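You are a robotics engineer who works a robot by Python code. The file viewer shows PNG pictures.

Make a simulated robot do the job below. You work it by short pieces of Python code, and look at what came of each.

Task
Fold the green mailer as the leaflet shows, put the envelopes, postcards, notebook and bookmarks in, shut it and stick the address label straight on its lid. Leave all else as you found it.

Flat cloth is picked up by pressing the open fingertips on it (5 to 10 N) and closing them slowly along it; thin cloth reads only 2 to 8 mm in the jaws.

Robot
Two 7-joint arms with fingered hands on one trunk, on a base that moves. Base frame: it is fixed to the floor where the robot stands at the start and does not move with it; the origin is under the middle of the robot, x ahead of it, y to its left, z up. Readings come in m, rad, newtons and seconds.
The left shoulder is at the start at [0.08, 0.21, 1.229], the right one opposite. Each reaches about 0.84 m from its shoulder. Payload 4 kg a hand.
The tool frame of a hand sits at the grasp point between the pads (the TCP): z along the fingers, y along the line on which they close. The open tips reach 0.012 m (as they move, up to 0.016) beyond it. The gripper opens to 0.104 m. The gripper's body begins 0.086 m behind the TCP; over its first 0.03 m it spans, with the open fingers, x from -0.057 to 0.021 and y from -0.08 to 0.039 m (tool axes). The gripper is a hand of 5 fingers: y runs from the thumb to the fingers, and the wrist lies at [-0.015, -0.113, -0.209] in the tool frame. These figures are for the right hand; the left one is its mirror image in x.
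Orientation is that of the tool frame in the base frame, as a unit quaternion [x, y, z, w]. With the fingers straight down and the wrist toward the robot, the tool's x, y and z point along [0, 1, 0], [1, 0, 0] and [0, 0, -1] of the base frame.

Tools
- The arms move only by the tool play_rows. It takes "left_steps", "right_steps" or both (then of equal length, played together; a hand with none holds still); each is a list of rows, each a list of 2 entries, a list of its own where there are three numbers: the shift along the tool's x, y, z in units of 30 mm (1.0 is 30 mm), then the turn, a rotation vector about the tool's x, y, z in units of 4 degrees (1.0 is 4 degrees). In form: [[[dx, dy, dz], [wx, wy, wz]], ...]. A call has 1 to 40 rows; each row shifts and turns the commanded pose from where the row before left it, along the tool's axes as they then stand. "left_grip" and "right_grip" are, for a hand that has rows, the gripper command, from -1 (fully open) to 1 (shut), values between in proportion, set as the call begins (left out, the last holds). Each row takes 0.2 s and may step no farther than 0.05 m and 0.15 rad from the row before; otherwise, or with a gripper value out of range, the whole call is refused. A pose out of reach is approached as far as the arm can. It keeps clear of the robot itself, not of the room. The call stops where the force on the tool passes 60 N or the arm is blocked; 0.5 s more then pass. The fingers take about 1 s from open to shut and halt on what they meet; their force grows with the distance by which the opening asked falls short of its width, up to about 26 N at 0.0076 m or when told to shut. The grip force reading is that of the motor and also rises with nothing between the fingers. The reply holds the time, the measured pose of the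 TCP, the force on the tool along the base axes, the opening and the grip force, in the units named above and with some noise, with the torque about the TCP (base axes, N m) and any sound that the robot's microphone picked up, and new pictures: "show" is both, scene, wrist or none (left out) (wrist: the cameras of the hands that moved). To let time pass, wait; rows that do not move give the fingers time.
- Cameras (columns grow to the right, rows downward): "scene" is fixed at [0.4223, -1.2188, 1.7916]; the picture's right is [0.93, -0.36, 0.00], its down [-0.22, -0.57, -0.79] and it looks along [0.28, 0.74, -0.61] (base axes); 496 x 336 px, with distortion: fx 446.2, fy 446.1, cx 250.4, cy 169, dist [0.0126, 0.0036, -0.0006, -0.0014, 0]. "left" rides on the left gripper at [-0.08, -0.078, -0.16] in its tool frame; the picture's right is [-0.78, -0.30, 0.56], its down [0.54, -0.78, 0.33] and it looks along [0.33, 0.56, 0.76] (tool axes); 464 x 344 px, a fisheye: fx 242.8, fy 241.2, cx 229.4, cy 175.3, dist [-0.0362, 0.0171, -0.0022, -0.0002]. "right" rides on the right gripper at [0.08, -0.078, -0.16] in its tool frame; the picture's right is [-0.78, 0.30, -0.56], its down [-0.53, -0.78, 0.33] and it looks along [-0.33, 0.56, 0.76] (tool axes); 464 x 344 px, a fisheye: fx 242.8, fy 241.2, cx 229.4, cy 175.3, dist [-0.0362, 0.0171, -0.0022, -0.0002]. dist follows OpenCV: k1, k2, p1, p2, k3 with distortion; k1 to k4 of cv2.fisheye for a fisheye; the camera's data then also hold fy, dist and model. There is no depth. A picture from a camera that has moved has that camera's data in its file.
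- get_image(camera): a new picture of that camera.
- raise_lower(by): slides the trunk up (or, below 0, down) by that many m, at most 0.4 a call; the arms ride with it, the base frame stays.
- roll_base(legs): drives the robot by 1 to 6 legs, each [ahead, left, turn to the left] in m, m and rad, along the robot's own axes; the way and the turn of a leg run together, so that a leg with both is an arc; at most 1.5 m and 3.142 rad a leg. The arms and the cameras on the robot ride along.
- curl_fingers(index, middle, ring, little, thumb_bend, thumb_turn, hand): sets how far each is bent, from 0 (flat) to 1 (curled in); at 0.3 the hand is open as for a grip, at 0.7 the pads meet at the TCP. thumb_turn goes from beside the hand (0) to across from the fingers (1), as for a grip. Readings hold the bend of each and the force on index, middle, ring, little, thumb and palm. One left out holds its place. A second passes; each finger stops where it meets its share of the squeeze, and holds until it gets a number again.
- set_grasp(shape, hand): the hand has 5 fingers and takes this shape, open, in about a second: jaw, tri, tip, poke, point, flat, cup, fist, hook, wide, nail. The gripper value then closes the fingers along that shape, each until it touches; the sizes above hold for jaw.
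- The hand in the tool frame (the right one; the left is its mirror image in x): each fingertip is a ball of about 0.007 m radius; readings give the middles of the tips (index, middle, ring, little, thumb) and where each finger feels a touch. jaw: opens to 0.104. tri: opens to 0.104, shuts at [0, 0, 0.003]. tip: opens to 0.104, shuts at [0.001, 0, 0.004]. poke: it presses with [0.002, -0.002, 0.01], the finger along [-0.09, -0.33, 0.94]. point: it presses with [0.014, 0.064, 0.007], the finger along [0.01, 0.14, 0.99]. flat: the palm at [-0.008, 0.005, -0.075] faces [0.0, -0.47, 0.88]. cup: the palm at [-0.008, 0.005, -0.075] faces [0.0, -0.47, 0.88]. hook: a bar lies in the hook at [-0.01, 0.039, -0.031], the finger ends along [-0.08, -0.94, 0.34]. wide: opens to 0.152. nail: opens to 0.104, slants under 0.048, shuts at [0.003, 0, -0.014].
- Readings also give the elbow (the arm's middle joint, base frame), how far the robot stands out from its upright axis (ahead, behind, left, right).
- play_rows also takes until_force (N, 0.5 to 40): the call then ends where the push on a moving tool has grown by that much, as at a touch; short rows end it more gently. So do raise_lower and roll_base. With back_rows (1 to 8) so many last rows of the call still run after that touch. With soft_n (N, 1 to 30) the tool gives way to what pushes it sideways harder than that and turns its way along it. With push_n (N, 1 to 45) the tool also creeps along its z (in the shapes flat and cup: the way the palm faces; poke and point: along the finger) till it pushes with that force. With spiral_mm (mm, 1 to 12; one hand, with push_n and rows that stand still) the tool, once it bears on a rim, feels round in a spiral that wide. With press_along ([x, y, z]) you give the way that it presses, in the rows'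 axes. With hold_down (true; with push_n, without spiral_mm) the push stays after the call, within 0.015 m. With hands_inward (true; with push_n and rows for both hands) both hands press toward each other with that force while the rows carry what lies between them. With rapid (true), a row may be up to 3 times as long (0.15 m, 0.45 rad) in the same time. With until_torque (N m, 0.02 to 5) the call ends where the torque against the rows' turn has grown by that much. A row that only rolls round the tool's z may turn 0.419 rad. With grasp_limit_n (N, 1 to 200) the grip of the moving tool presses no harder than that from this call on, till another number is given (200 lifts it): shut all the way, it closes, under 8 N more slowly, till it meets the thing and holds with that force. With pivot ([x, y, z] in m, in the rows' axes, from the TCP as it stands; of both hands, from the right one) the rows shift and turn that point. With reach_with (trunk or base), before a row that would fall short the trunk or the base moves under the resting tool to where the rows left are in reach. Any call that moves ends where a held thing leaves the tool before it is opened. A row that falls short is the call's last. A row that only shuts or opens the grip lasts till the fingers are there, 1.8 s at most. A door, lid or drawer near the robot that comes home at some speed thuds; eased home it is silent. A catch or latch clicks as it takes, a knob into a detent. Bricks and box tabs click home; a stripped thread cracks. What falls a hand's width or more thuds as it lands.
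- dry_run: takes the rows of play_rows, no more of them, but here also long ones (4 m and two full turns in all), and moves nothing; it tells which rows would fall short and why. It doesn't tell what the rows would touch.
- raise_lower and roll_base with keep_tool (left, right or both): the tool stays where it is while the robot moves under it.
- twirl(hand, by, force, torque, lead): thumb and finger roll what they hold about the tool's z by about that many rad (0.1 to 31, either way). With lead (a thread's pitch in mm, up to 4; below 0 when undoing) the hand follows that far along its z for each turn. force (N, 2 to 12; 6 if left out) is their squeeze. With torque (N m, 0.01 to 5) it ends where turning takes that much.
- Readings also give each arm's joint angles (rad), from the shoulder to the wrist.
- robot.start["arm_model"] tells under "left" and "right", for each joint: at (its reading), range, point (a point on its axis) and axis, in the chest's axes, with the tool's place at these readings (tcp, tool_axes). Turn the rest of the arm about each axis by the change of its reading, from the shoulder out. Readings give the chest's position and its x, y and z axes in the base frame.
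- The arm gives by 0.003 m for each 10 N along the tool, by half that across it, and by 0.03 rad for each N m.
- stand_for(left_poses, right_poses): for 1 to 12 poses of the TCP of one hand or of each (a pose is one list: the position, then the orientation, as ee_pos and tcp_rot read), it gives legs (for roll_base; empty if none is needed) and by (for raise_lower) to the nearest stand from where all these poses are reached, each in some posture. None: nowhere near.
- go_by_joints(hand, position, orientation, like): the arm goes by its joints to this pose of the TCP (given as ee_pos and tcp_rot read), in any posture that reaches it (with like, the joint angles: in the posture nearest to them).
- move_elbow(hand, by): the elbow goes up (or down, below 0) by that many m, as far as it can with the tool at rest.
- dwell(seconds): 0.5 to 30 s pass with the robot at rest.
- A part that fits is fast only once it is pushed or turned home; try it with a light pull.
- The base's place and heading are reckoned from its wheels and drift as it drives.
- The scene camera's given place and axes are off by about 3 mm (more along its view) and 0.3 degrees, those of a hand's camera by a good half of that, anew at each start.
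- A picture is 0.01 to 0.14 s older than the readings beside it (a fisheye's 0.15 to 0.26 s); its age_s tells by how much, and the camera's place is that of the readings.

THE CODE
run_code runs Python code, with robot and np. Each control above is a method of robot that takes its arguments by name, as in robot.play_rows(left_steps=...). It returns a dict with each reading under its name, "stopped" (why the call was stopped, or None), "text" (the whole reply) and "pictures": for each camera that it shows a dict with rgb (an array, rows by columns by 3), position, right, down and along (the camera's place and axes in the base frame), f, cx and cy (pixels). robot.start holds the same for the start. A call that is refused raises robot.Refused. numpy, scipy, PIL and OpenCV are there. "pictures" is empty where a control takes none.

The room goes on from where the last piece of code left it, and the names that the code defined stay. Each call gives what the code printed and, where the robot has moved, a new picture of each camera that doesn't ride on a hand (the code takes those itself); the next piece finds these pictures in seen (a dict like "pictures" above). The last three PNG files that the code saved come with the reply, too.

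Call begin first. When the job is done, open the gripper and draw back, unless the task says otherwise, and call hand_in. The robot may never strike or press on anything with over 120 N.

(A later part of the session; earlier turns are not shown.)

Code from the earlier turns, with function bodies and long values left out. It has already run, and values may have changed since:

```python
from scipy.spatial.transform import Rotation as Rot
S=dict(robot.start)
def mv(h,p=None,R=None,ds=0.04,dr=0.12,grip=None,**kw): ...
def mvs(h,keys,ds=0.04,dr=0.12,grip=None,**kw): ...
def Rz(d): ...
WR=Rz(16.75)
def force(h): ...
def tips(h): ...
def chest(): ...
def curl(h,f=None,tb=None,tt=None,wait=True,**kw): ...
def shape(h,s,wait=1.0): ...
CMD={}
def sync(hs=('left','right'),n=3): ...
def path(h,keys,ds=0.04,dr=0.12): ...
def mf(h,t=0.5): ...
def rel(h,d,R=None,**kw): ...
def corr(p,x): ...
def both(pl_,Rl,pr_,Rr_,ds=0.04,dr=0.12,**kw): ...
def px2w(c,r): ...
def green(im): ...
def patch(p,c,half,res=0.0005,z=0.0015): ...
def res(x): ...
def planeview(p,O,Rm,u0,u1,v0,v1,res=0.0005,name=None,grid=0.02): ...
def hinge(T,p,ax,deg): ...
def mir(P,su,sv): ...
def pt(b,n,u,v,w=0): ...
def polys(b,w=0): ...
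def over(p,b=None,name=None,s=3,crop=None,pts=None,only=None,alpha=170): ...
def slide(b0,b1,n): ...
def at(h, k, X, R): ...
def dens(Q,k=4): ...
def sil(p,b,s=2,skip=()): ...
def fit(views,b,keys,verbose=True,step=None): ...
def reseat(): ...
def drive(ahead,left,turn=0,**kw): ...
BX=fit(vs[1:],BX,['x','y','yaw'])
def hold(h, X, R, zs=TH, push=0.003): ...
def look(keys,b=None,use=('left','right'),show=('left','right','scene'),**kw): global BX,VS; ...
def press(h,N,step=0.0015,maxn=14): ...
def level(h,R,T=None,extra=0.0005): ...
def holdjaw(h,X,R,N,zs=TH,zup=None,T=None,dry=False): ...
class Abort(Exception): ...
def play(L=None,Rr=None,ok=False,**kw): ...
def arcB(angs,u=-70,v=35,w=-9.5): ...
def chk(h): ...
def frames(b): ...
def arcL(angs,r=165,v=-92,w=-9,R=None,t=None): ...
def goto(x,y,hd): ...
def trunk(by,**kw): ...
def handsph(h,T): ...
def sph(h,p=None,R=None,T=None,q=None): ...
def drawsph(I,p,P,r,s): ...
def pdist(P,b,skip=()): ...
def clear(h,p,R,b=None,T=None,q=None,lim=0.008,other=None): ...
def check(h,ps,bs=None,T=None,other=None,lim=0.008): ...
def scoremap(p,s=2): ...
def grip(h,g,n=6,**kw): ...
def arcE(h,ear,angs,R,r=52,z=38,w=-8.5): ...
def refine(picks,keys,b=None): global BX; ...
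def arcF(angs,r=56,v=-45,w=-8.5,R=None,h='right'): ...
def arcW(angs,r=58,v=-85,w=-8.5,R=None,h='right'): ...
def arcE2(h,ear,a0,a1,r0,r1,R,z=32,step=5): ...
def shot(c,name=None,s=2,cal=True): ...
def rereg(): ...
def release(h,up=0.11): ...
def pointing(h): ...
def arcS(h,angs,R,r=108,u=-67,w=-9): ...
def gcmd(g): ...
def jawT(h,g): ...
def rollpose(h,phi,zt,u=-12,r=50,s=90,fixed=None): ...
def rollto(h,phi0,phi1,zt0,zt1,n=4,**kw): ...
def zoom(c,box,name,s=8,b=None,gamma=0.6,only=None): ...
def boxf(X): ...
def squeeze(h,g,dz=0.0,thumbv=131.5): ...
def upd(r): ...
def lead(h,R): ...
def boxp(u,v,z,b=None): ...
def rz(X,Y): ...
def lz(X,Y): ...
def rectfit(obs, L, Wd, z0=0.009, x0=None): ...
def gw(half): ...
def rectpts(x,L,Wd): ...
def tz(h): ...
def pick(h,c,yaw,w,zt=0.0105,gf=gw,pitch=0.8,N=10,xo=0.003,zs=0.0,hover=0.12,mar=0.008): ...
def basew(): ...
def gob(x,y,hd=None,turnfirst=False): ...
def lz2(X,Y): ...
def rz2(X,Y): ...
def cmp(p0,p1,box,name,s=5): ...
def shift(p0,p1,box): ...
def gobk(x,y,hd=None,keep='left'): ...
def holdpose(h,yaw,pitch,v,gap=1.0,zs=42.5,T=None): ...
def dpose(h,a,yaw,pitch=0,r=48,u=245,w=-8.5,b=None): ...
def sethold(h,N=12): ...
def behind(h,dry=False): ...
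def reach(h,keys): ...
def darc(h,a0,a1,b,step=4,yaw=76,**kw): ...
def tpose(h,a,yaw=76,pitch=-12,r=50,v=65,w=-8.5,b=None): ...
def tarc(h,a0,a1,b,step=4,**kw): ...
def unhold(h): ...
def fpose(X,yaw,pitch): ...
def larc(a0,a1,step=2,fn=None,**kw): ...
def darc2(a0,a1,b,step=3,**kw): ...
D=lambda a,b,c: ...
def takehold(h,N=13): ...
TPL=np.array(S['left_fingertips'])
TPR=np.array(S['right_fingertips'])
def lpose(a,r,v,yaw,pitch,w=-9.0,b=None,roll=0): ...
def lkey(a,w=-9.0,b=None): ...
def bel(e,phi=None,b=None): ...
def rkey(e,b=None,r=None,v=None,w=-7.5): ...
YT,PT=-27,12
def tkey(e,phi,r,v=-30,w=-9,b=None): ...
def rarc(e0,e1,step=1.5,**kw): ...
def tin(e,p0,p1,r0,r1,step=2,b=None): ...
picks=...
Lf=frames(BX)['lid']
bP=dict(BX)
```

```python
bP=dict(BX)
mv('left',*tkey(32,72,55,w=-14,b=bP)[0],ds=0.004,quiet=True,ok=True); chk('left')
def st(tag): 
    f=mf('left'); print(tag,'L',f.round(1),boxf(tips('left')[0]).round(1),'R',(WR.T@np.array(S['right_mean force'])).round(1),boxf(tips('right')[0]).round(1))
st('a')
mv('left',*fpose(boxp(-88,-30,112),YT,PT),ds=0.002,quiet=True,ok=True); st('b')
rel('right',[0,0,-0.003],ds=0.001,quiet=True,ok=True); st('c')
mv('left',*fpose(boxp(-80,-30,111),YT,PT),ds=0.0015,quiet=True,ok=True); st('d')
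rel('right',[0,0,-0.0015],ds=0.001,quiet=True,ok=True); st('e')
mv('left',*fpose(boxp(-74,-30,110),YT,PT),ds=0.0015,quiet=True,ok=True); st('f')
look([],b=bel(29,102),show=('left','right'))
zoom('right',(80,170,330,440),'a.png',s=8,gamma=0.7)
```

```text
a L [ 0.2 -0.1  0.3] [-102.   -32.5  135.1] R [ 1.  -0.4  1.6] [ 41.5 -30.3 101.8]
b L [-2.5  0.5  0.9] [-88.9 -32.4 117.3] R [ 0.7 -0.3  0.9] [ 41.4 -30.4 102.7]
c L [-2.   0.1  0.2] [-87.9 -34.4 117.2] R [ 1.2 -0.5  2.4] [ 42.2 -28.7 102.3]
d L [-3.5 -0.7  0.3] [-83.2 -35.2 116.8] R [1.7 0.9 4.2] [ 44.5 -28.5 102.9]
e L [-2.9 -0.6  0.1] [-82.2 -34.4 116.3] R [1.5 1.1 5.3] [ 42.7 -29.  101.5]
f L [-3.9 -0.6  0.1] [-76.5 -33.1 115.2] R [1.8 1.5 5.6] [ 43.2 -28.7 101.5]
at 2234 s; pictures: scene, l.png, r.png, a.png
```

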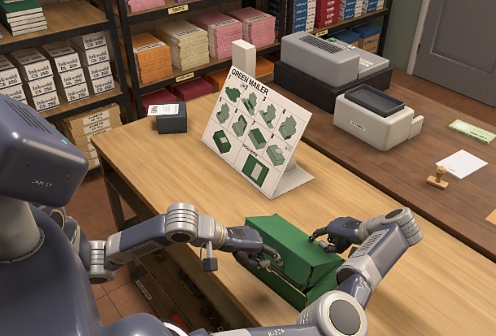

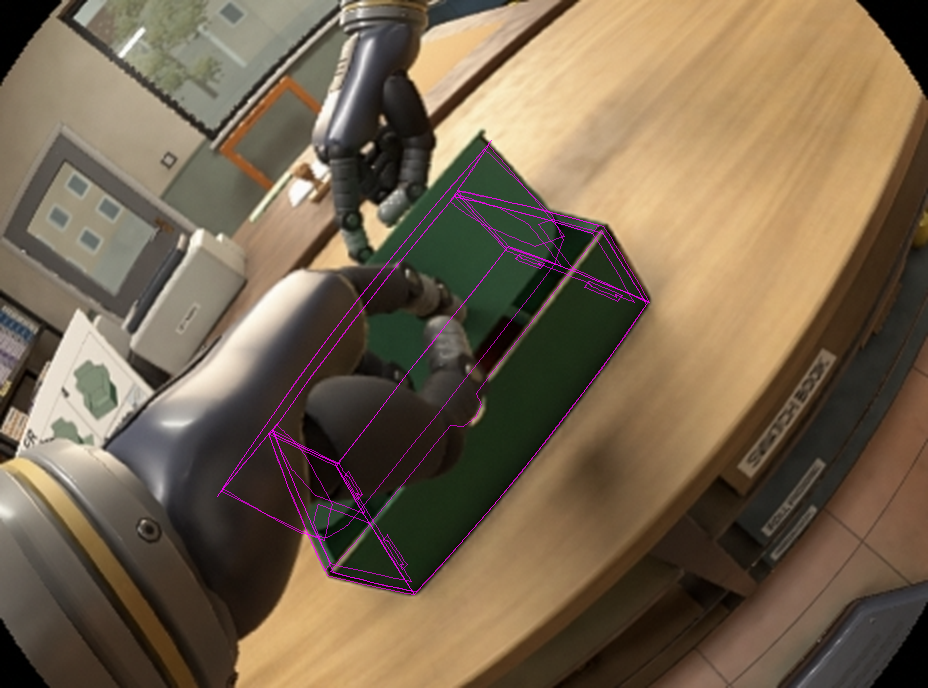

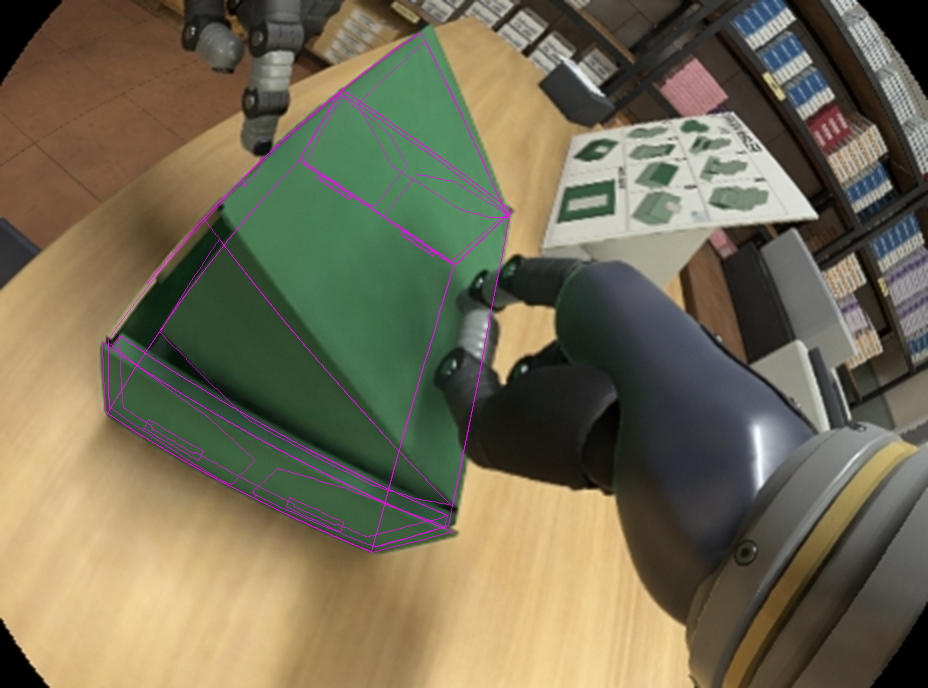

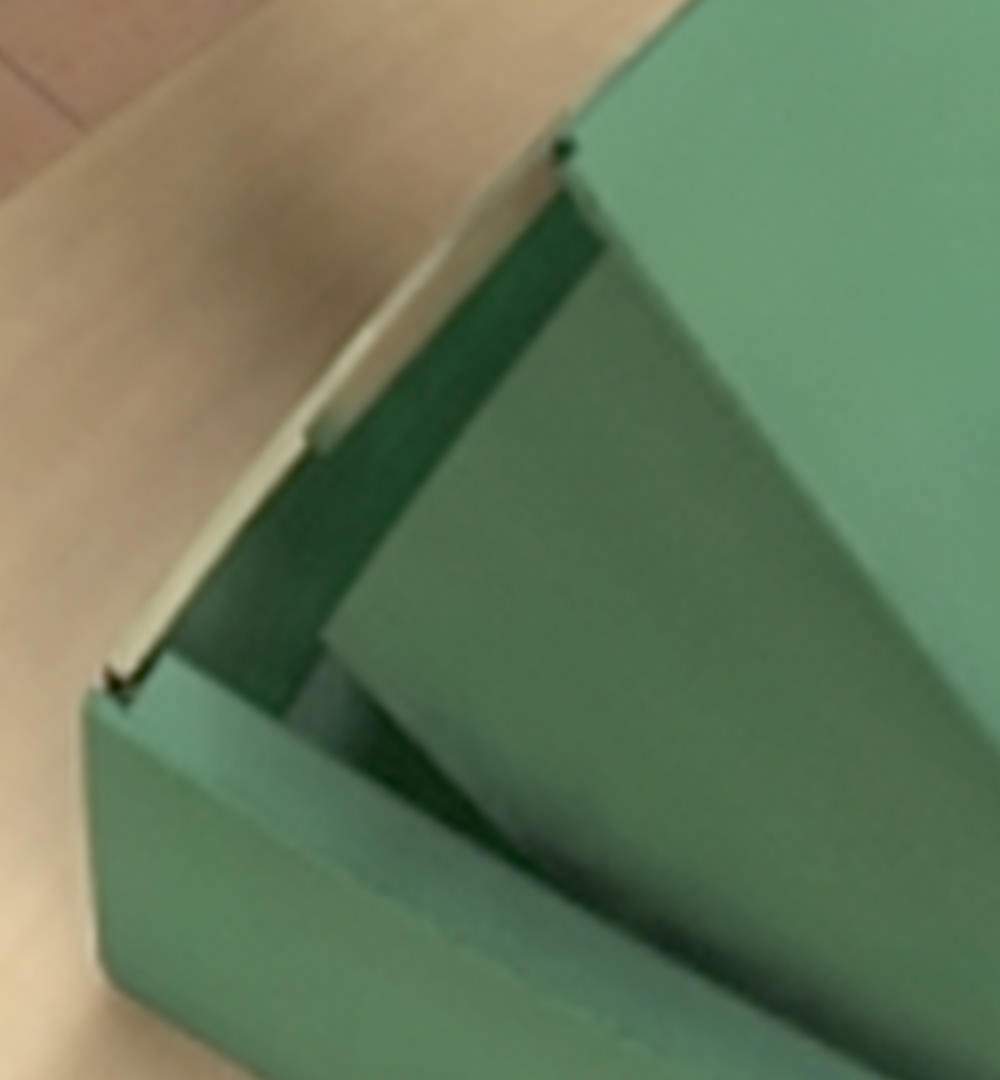

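```python
picks=[('right',(106,413),('sR',-78,-122.5,-1.35)),('right',(374,553),('sR',78,-122.5,-1.35)),('right',(458,533),('sR',78,-196,-1.35)),('right',(102,344),('sR',-78,-196,-1.35)),
('right',(110.5,338),('F',-150,-120,0)),('right',(161,328.5),('dR',272,-174,-1)),('right',(430,28),('lid',301,111,-1.35)),('right',(220,205),('tuck',301,-105,0)),('right',(160.5,278.8),('tuck',362,-100,0)),('right',(456,510),('lid',150,-111,-1.35)),
('left',(601,231),('F',-150,-120,0)),('left',(650,302),('base',-78.5,-123,-1.35)),('left',(483,131),('lid',301,-111,-1.35)),('left',(415,595),('base',-78.5,123,-1.35)),('left',(333,568),('F',-150,120,0))]
refine(picks,['x','y','yaw','F','B','lid','tuck','dR'])
print(180-BX['B']-BX['lid'],boxf(pt(BX,'tuck',367,0,-1.35)),boxf(pt(BX,'F',-150,30,1.35)),boxf(tips('left')[0]),(tips('left')[0]-frames(BX)['tuck'][1])@frames(BX)['tuck'][0]*1000)
zoom('right',(80,170,330,440),'a.png',s=8,gamma=0.7,b=BX,only=('tuck','F'))
zoom('left',(440,110,680,400),'b.png',s=8,gamma=0.6,b=BX,only=('tuck','F'))
```

```text
{'x': 0.1315, 'y': -0.096, 'yaw': -1.2889, 'F': 90.0091, 'B': 91.6415, 'lid': 57.9862, 'tuck': 104.9328, 'dR': 93.5015} [ 0.3  1.2 -0.6  0.9 -2.3  1.3  0.4  0.9 -0.5  0.9  0.1  0.1 -0.6  0.9  2.6 -2.4 -2.4  2.7 -0.3 -1.5 -0.4  0.   0.   0.5  0.3  2.  -0.2 -0.  -1.8  1.5]
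30.372244811982718 [-73.7252   0.      86.9094] [-76.1385  30.      73.8498] [-77.5419 -33.3636 115.1579] [340.787  -33.3636 -12.5493]
at 2234 s; pictures: a.png, b.png
```

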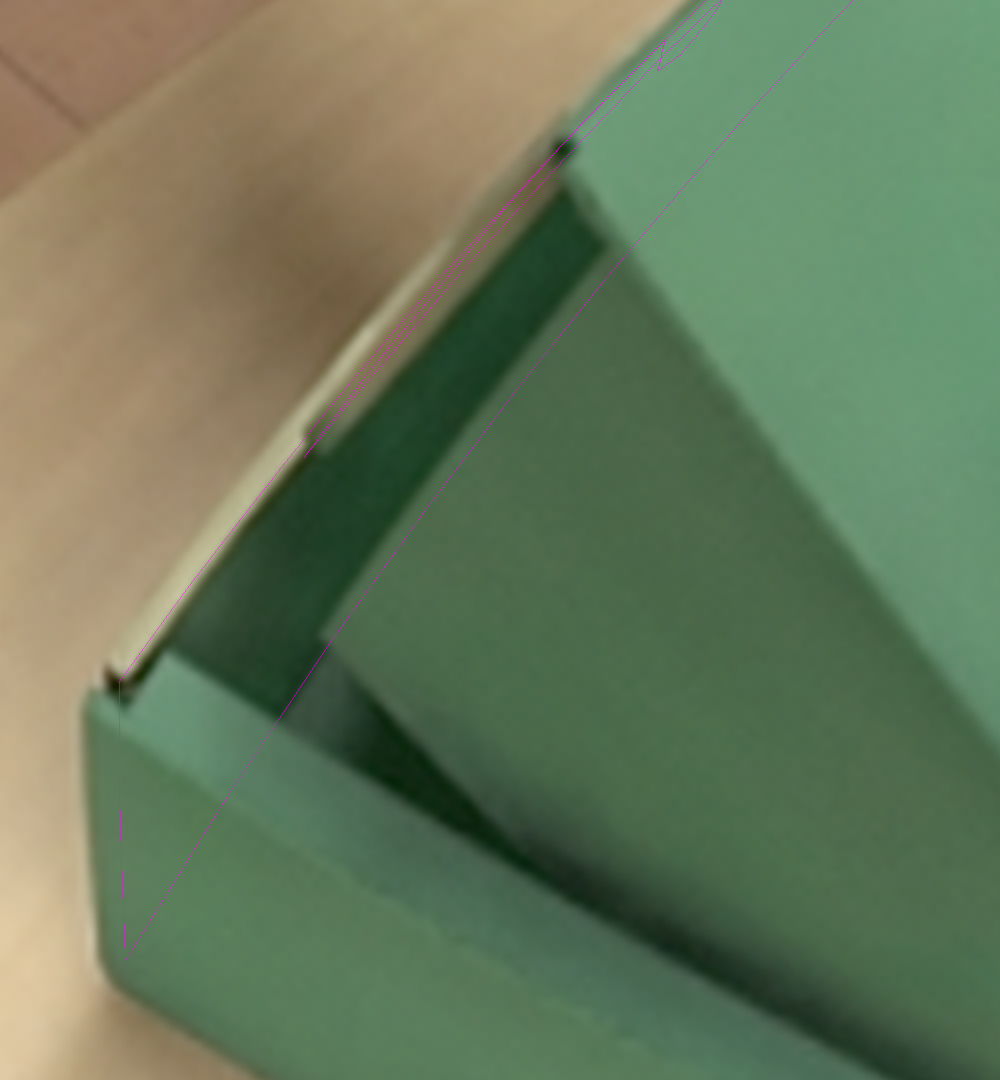

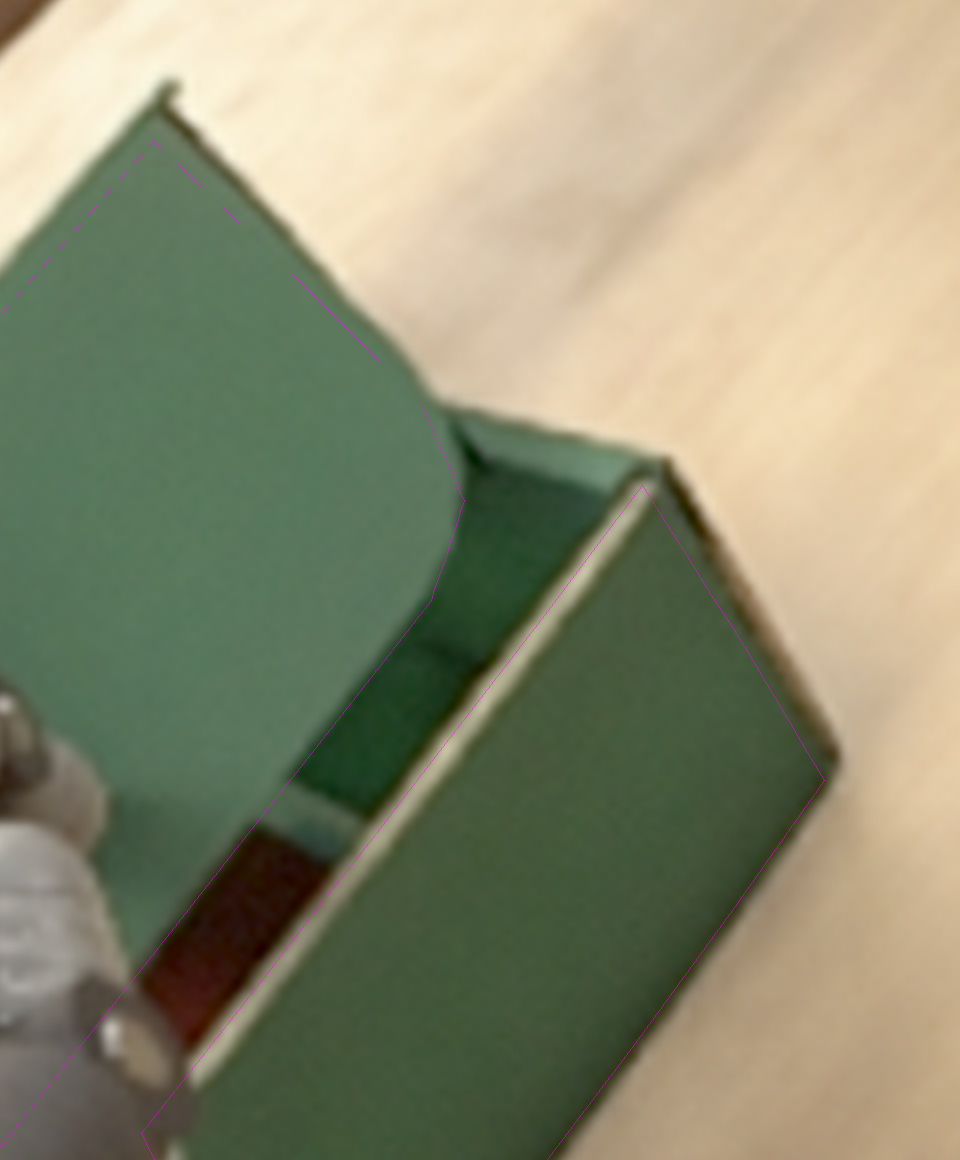

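```python
def hrot(deg,dl=0.0,dr=0.0,hs=('left','right'),n=None):
    O=pt(BX,'B',150,0,0); ax=Rz(BX['yaw'])@np.array([0,-1.,0]); n=n or int(np.ceil(abs(deg)/0.6)); W={}
    for h,T in (('left',TPL),('right',TPR)):
        if h not in hs: continue
        p,R=CMD[h]; X=p+R@T[0]; w=[]
        for i in range(1,n+1):
            Q=Rot.from_rotvec(ax*np.radians(deg*i/n)).as_matrix(); Y=O+Q@(X-O)+(D(dl,0,0) if h=='left' else D(0,0,dr))*i/n
            w.append((Y-R@T[0],R))
        W[h]=w
    r=play(L=W.get('left'),Rr=W.get('right'),quiet=True,ok=True); print(r['stopped'])
hrot(4,dl=0.0008); st('a')
hrot(3); st('b')
look([],b=bel(23.4),show=('left','right'))
zoom('right',(80,170,330,440),'a.png',s=8,gamma=0.7)
```

```text
None
a L [-3.4  0.1 -0.3] [-76.7 -35.1 104.6] R [1.6 0.3 5.8] [ 41.  -28.3  99.7]
None
b L [-2.8 -0.9 -0.7] [-79.4 -32.4  98.1] R [1.9 0.6 4.8] [ 37.9 -28.4  97.2]
at 2238 s; pictures: scene, l.png, r.png, a.png
```

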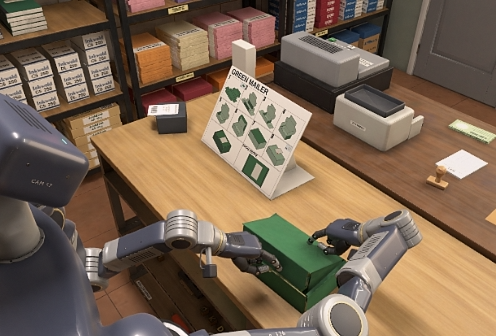

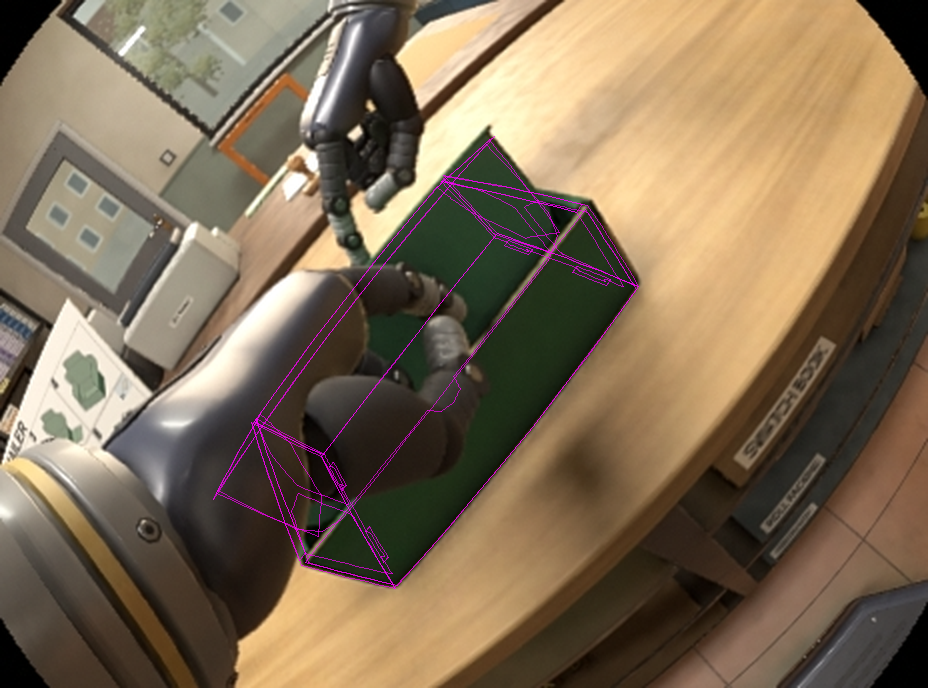

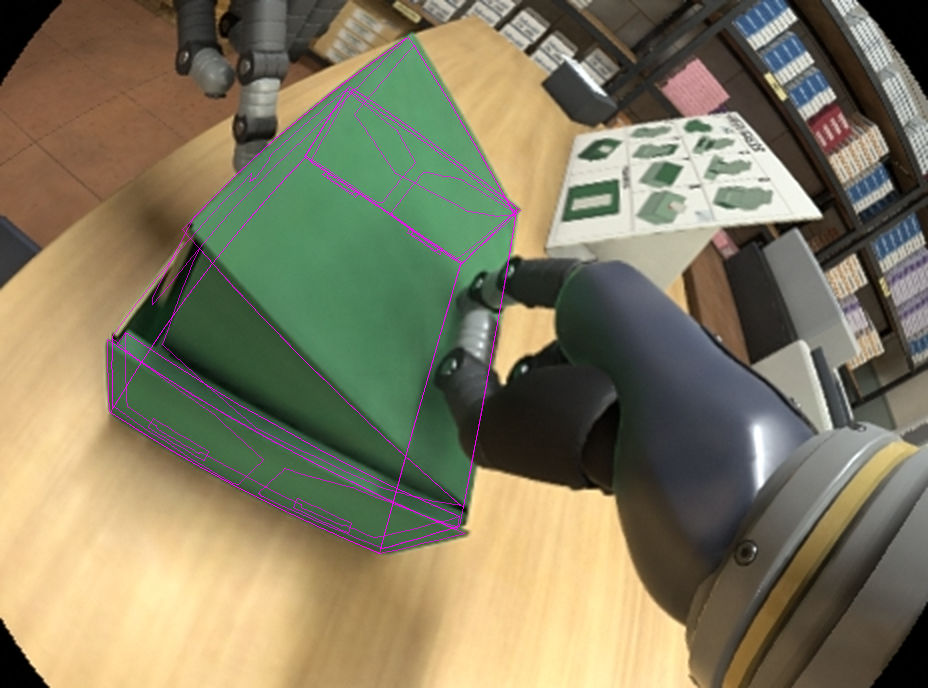

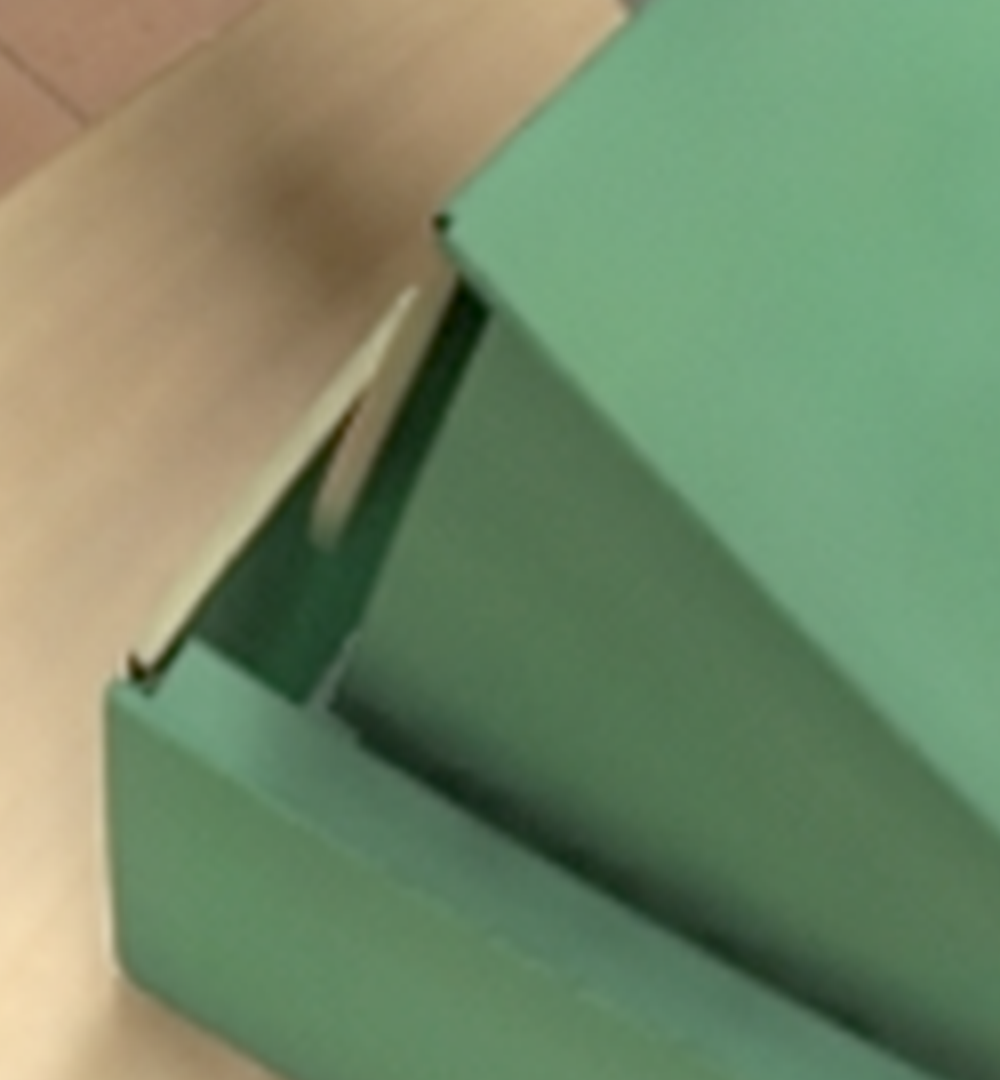

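```python
hrot(3.5,dl=-0.002); st('a')
hrot(3,hs=('right',)); st('b')
rel('left',D(-0.012,0,0.004),ds=0.002,quiet=True,ok=True); st('c')
rel('left',D(-0.02,0.01,0.02),ds=0.01,quiet=True,ok=True)
hrot(6,hs=('right',)); st('d')
look([],b=bel(12,97),show=('left','right','scene'))
```

```text
None
a L [-2.4 -0.5 -0.1] [-79.3 -31.9  86.8] R [0.9 1.2 4.2] [ 39.3 -30.3  94.7]
None
b L [-2.2  0.2 -0.9] [-79.8 -32.7  86.3] R [1.4 0.3 6.6] [ 38.7 -28.1  94.3]
c L [-0.4 -0.2  0. ] [-92.5 -32.9  92.8] R [1.  0.8 5.4] [ 36.7 -30.   92.5]
None
d L [-0.3 -0.1  0.3] [-112.   -21.5  112.7] R [0.3 1.4 4. ] [ 36.  -29.5  86.8]
at 2248 s; pictures: scene, l.png, r.png, s.png
```

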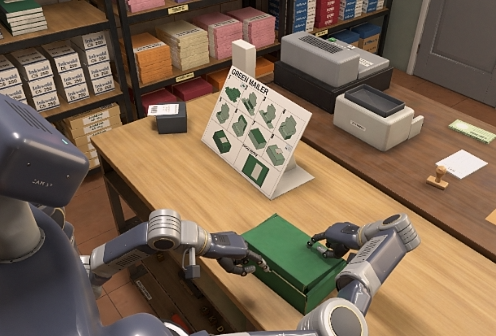

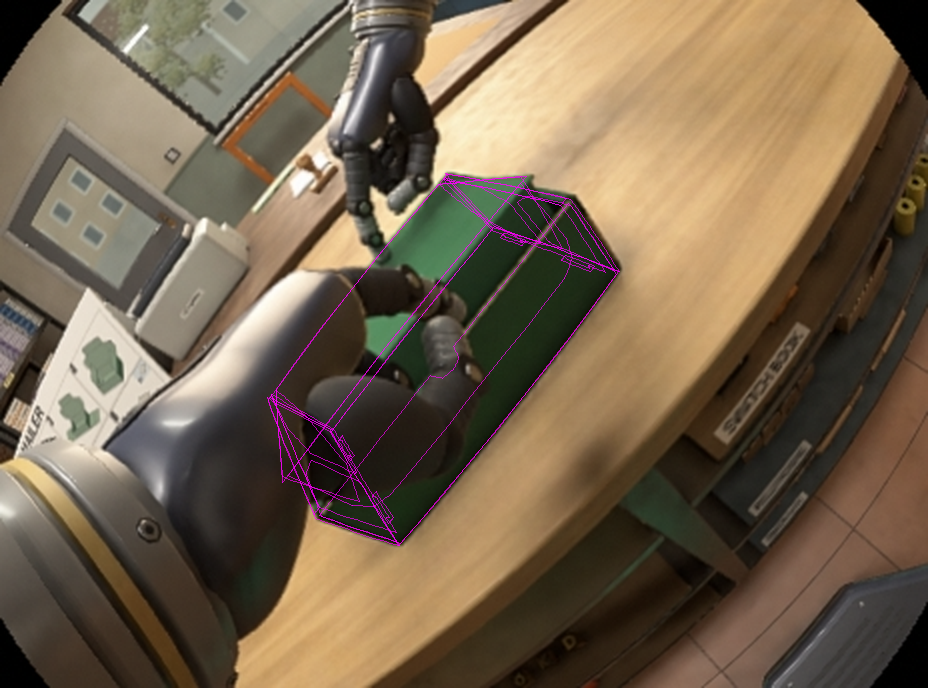

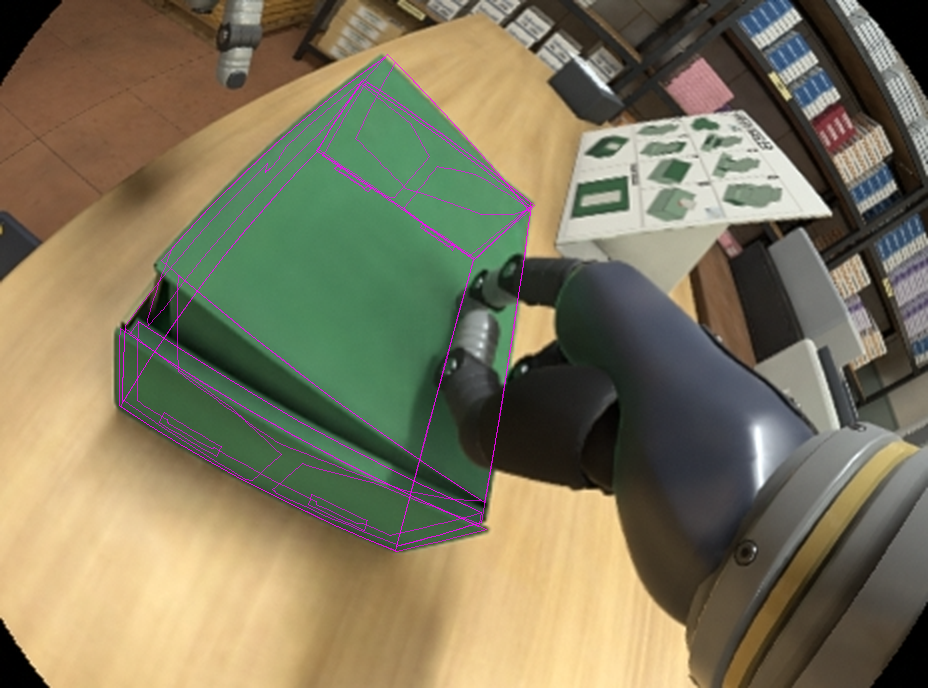

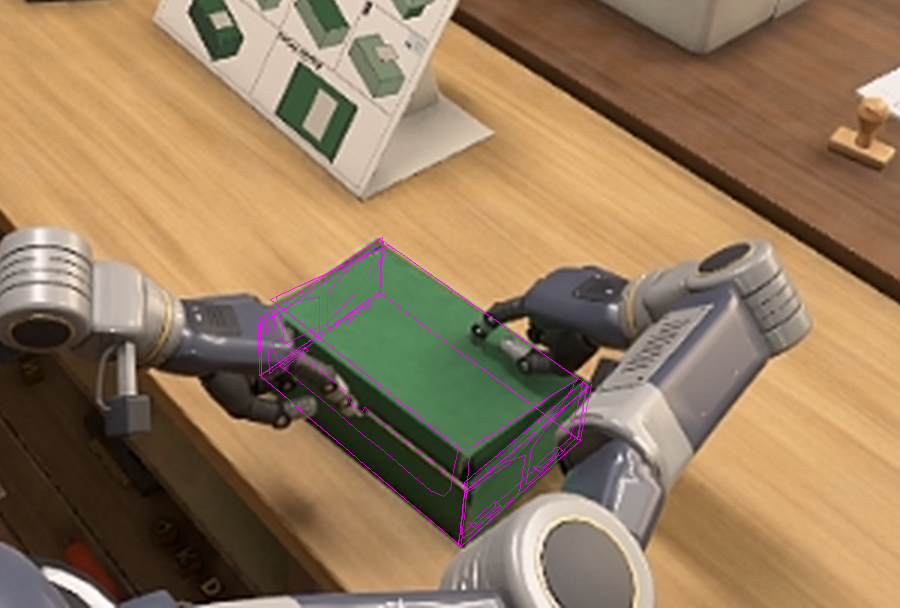

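```python
mvs('left',[fpose(boxp(-105,0,130),YT,5),fpose(boxp(-55,10,128),YT,0),fpose(boxp(-55,10,110),YT,0)],ds=0.01,quiet=True); chk('left')
for z in (102,96,90,86,83,81,79):
    mv('left',*fpose(boxp(-55,10,z),YT,0),ds=0.002,quiet=True,ok=True); st(z)
    if force('left')[2]>7: break
look([],b=bel(0,90),show=('left','right','scene'))
```

```text
resync left [-0.0025  0.0008  0.001 ]
102 L [-0.1 -0.1 -0.6] [-51.8   8.2 106.3] R [0.3 1.1 4. ] [ 36.5 -30.7  88.2]
96 L [ 0.2 -0.5  0.3] [-53.7   7.8 100.7] R [0.1 1.2 2.6] [ 36.3 -30.8  86.3]
90 L [-0.5  0.3  1. ] [-52.3   7.7  94.9] R [0.2 0.2 1.2] [ 36.1 -31.3  86.9]
86 L [-0.1  0.7  1. ] [-52.3   6.2  91.5] R [ 0.3  0.2 -0.5] [ 36.7 -31.   86.3]
83 L [ 0.1 -0.2  1.3] [-51.7   5.4  87.4] R [0.4 0.1 0.2] [ 36.9 -31.   86. ]
81 L [-0.4  0.2  0.9] [-52.5   5.9  86.2] R [-0.3  0.3 -0.1] [ 36.8 -31.1  86. ]
79 L [-0.2 -0.2  1.6] [-51.4   5.   83.9] R [ 0.1 -0.3  0.2] [ 36.9 -31.1  86. ]
at 2264 s; pictures: scene, l.png, r.png, s.png
```

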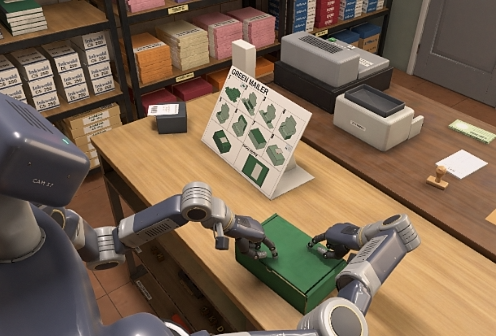

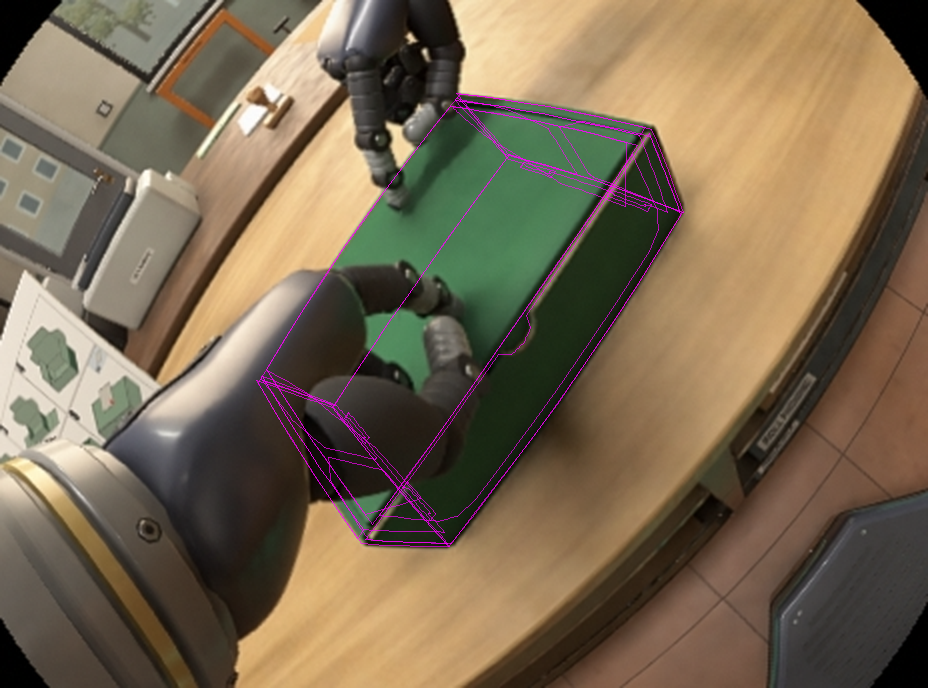

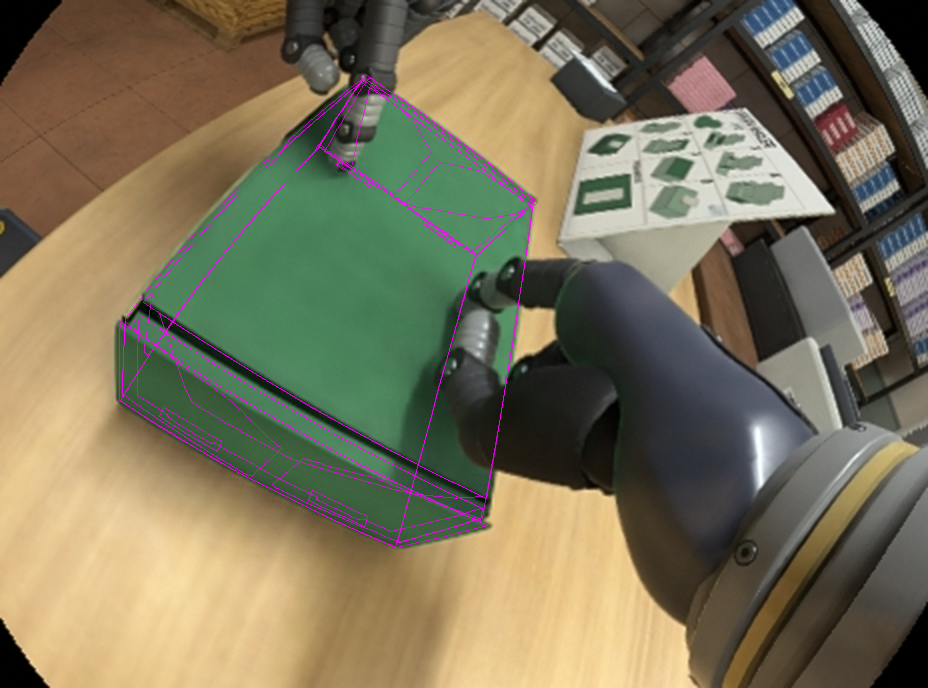

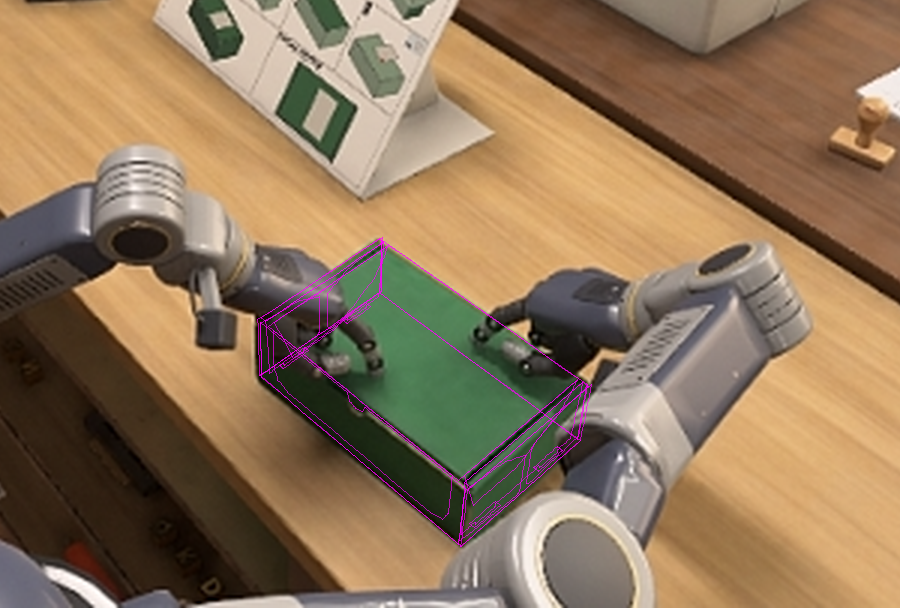

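```python
import inspect
st('now')
for i in range(7):
    r=rel('left',[0,0,-0.0015],quiet=True,ok=True)
    f=mf('left'); print(i,f.round(1),boxf(tips('left')[0]).round(1),S['left_finger forces'],[ (k,r[k]) for k in r if 'sound' in k or 'hear' in k])
    if f[2]>5: break
look([],show=('left','right','scene'))
```

```text
now L [ 0.3 -0.2  1.5] [-51.4   5.   83.9] R [ 0.1  0.  -0.2] [ 36.9 -31.   86. ]
0 [ 0.2 -0.6  1.8] [-52.4   6.9  82.5] [1.7, 0.0, 0.0, 0.0, 0.1, 0.0] []
1 [-0.   0.1  1.3] [-52.8   7.2  81.9] [0.9, 0.1, 0.1, 0.0, 0.1, 0.0] []
2 [-0.1  0.2  1.1] [-51.5   7.2  80.4] [1.0, 0.1, 0.0, 0.1, 0.0, 0.0] []
3 [ 0.  -0.3  1.1] [-52.8   7.1  78. ] [0.8, 0.1, 0.0, 0.0, 0.1, 0.1] []
4 [-0.2 -0.   2.5] [-52.5   8.1  77.1] [2.5, 0.1, 0.0, 0.0, 0.1, 0.0] []
5 [-1.1  0.1  4.4] [-51.3   7.6  75.8] [4.2, 0.0, 0.0, 0.0, 0.1, 0.0] []
6 [-2.5  0.2  5.9] [-51.5   7.1  74.9] [5.9, 0.0, 0.0, 0.1, 0.1, 0.0] []
at 2272 s; pictures: scene, l.png, r.png, s.png
```

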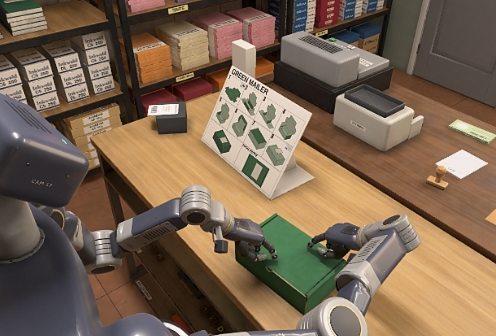

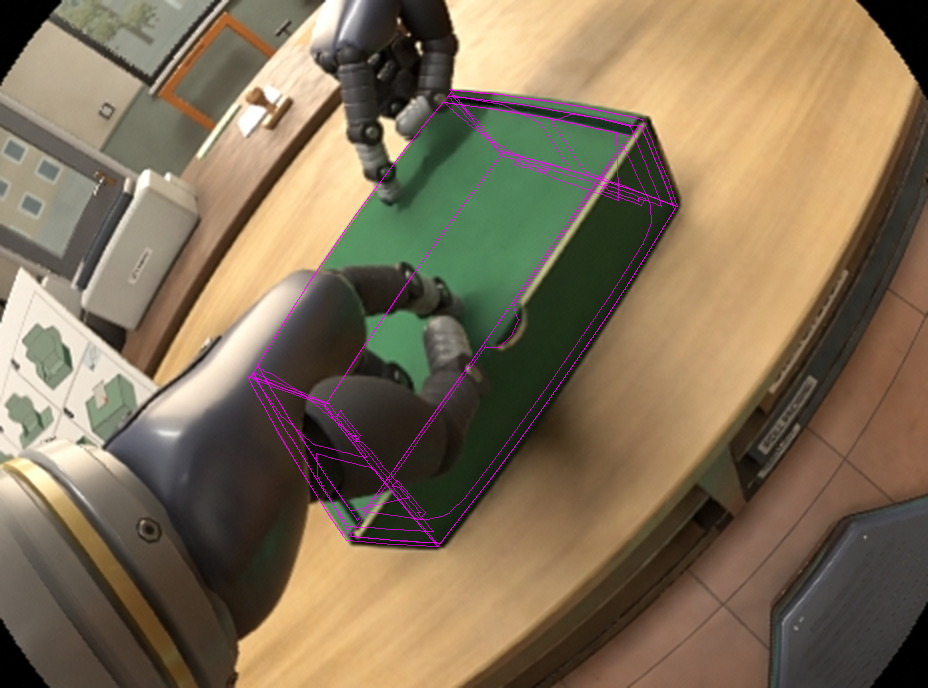

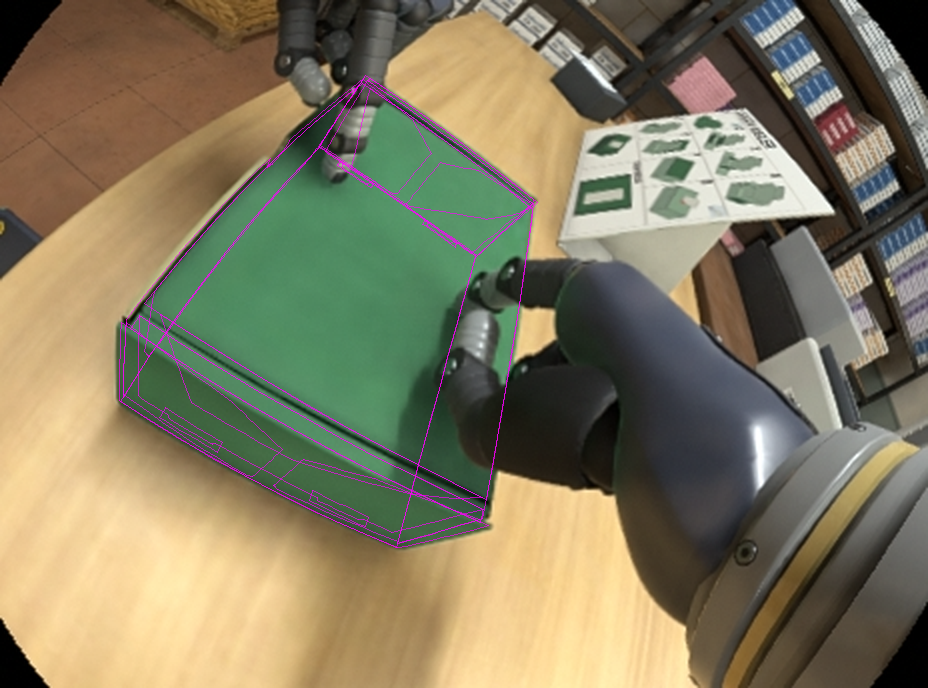

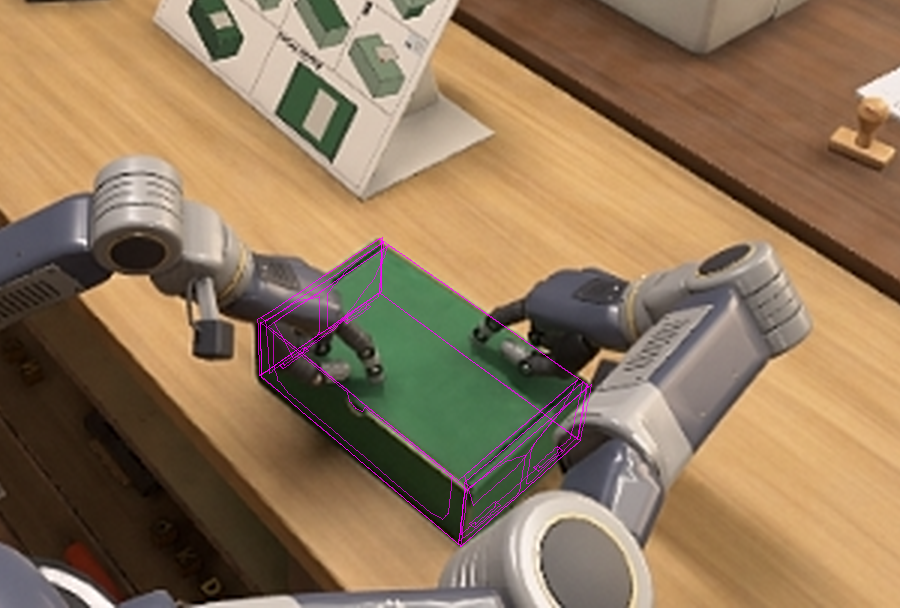

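```python
print(S['text'][:600])
r=upd(robot.dwell(seconds=6)); st('held')
for i in range(9):
    r=rel('left',[0,0,0.002],quiet=True,ok=True)
    f=mf('left'); print(i,f.round(1),boxf(tips('left')[0]).round(1),S['left_finger forces'])
st('up')
look([],show=('left','right','scene'))
```

```text
t: 2271.6
left_ee_pos: [0.6682, -0.5959, 0.9347]
left_tcp_rot: [0.769, 0.639, 0.004, 0.007]
left_ft_force: [-2.3, -0.4, 5.7]
left_mean force: [-2.47, -0.49, 5.93]
left_torque: [-0.15, -0.36, -0.04]
left_width: 0.0002
left_gripper_force: 0.1
left_shape: point
left_bend: [0.28, 1.0, 1.0, 1.0, 0.99, 0.87]
left_finger forces: [5.9, 0.0, 0.0, 0.1, 0.1, 0.0]
left_fingertips: [[-0.0138, 0.0625, 0.0003], [0.0107, -0.0073, -0.0569], [0.0253, -0.0097, -0.0629], [0.037, -0.0086, -0.067], [-0.0177, 0.0316, -0.0277]]
left_touch: [[-0.0134, 0.0672, 0.0051], -, -, -, -]
left_joint angles: [0.476, 0.586, -0.9
held L [-0.7 -0.1  6.9] [-50.8   7.5  76.7] R [-0.3  0.  -0.1] [ 36.4 -31.1  86.3]
0 [ 0.6 -1.   3.7] [-52.1   8.5  76.6] [4.2, 0.1, 0.0, 0.0, 0.1, 0.1]
1 [ 0.9 -0.8  1.2] [-53.9   6.5  76.9] [1.3, 0.0, 0.1, 0.0, 0.0, 0.1]
2 [-0.2 -0.2  0.2] [-53.4   7.3  78.6] [0.1, 0.0, 0.1, 0.1, 0.0, 0.1]
3 [-0.2  0.  -0.3] [-52.1   7.1  81.7] [0.1, 0.1, 0.0, 0.0, 0.0, 0.0]
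4 [ 0.   0.2 -0.1] [-52.7   7.   82. ] [0.1, 0.0, 0.1, 0.1, 0.1, 0.0]
5 [-0.1 -0.5  0. ] [-53.3   7.8  84. ] [0.0, 0.0, 0.1, 0.0, 0.0, 0.2]
6 [-0.3 -0.1  0.2] [-52.2   6.9  86.3] [0.1, 0.0, 0.1, 0.0, 0.1, 0.1]
7 [ 0.5  0.2 -0.4] [-52.8   5.9  87.9] [0.0, 0.0, 0.0, 0.0, 0.0, 0.0]
8 [-0.   0.1  0.1] [-52.2   6.9  90.9] [0.0, 0.0, 0.1, 0.0, 0.1, 0.0]
up L [ 0.4 -0.1  0.2] [-52.2   7.   90.9] R [-0.1  0.2 -0.1] [ 37.  -31.   86.1]
at 2288 s; pictures: scene, l.png, r.png, s.png
```

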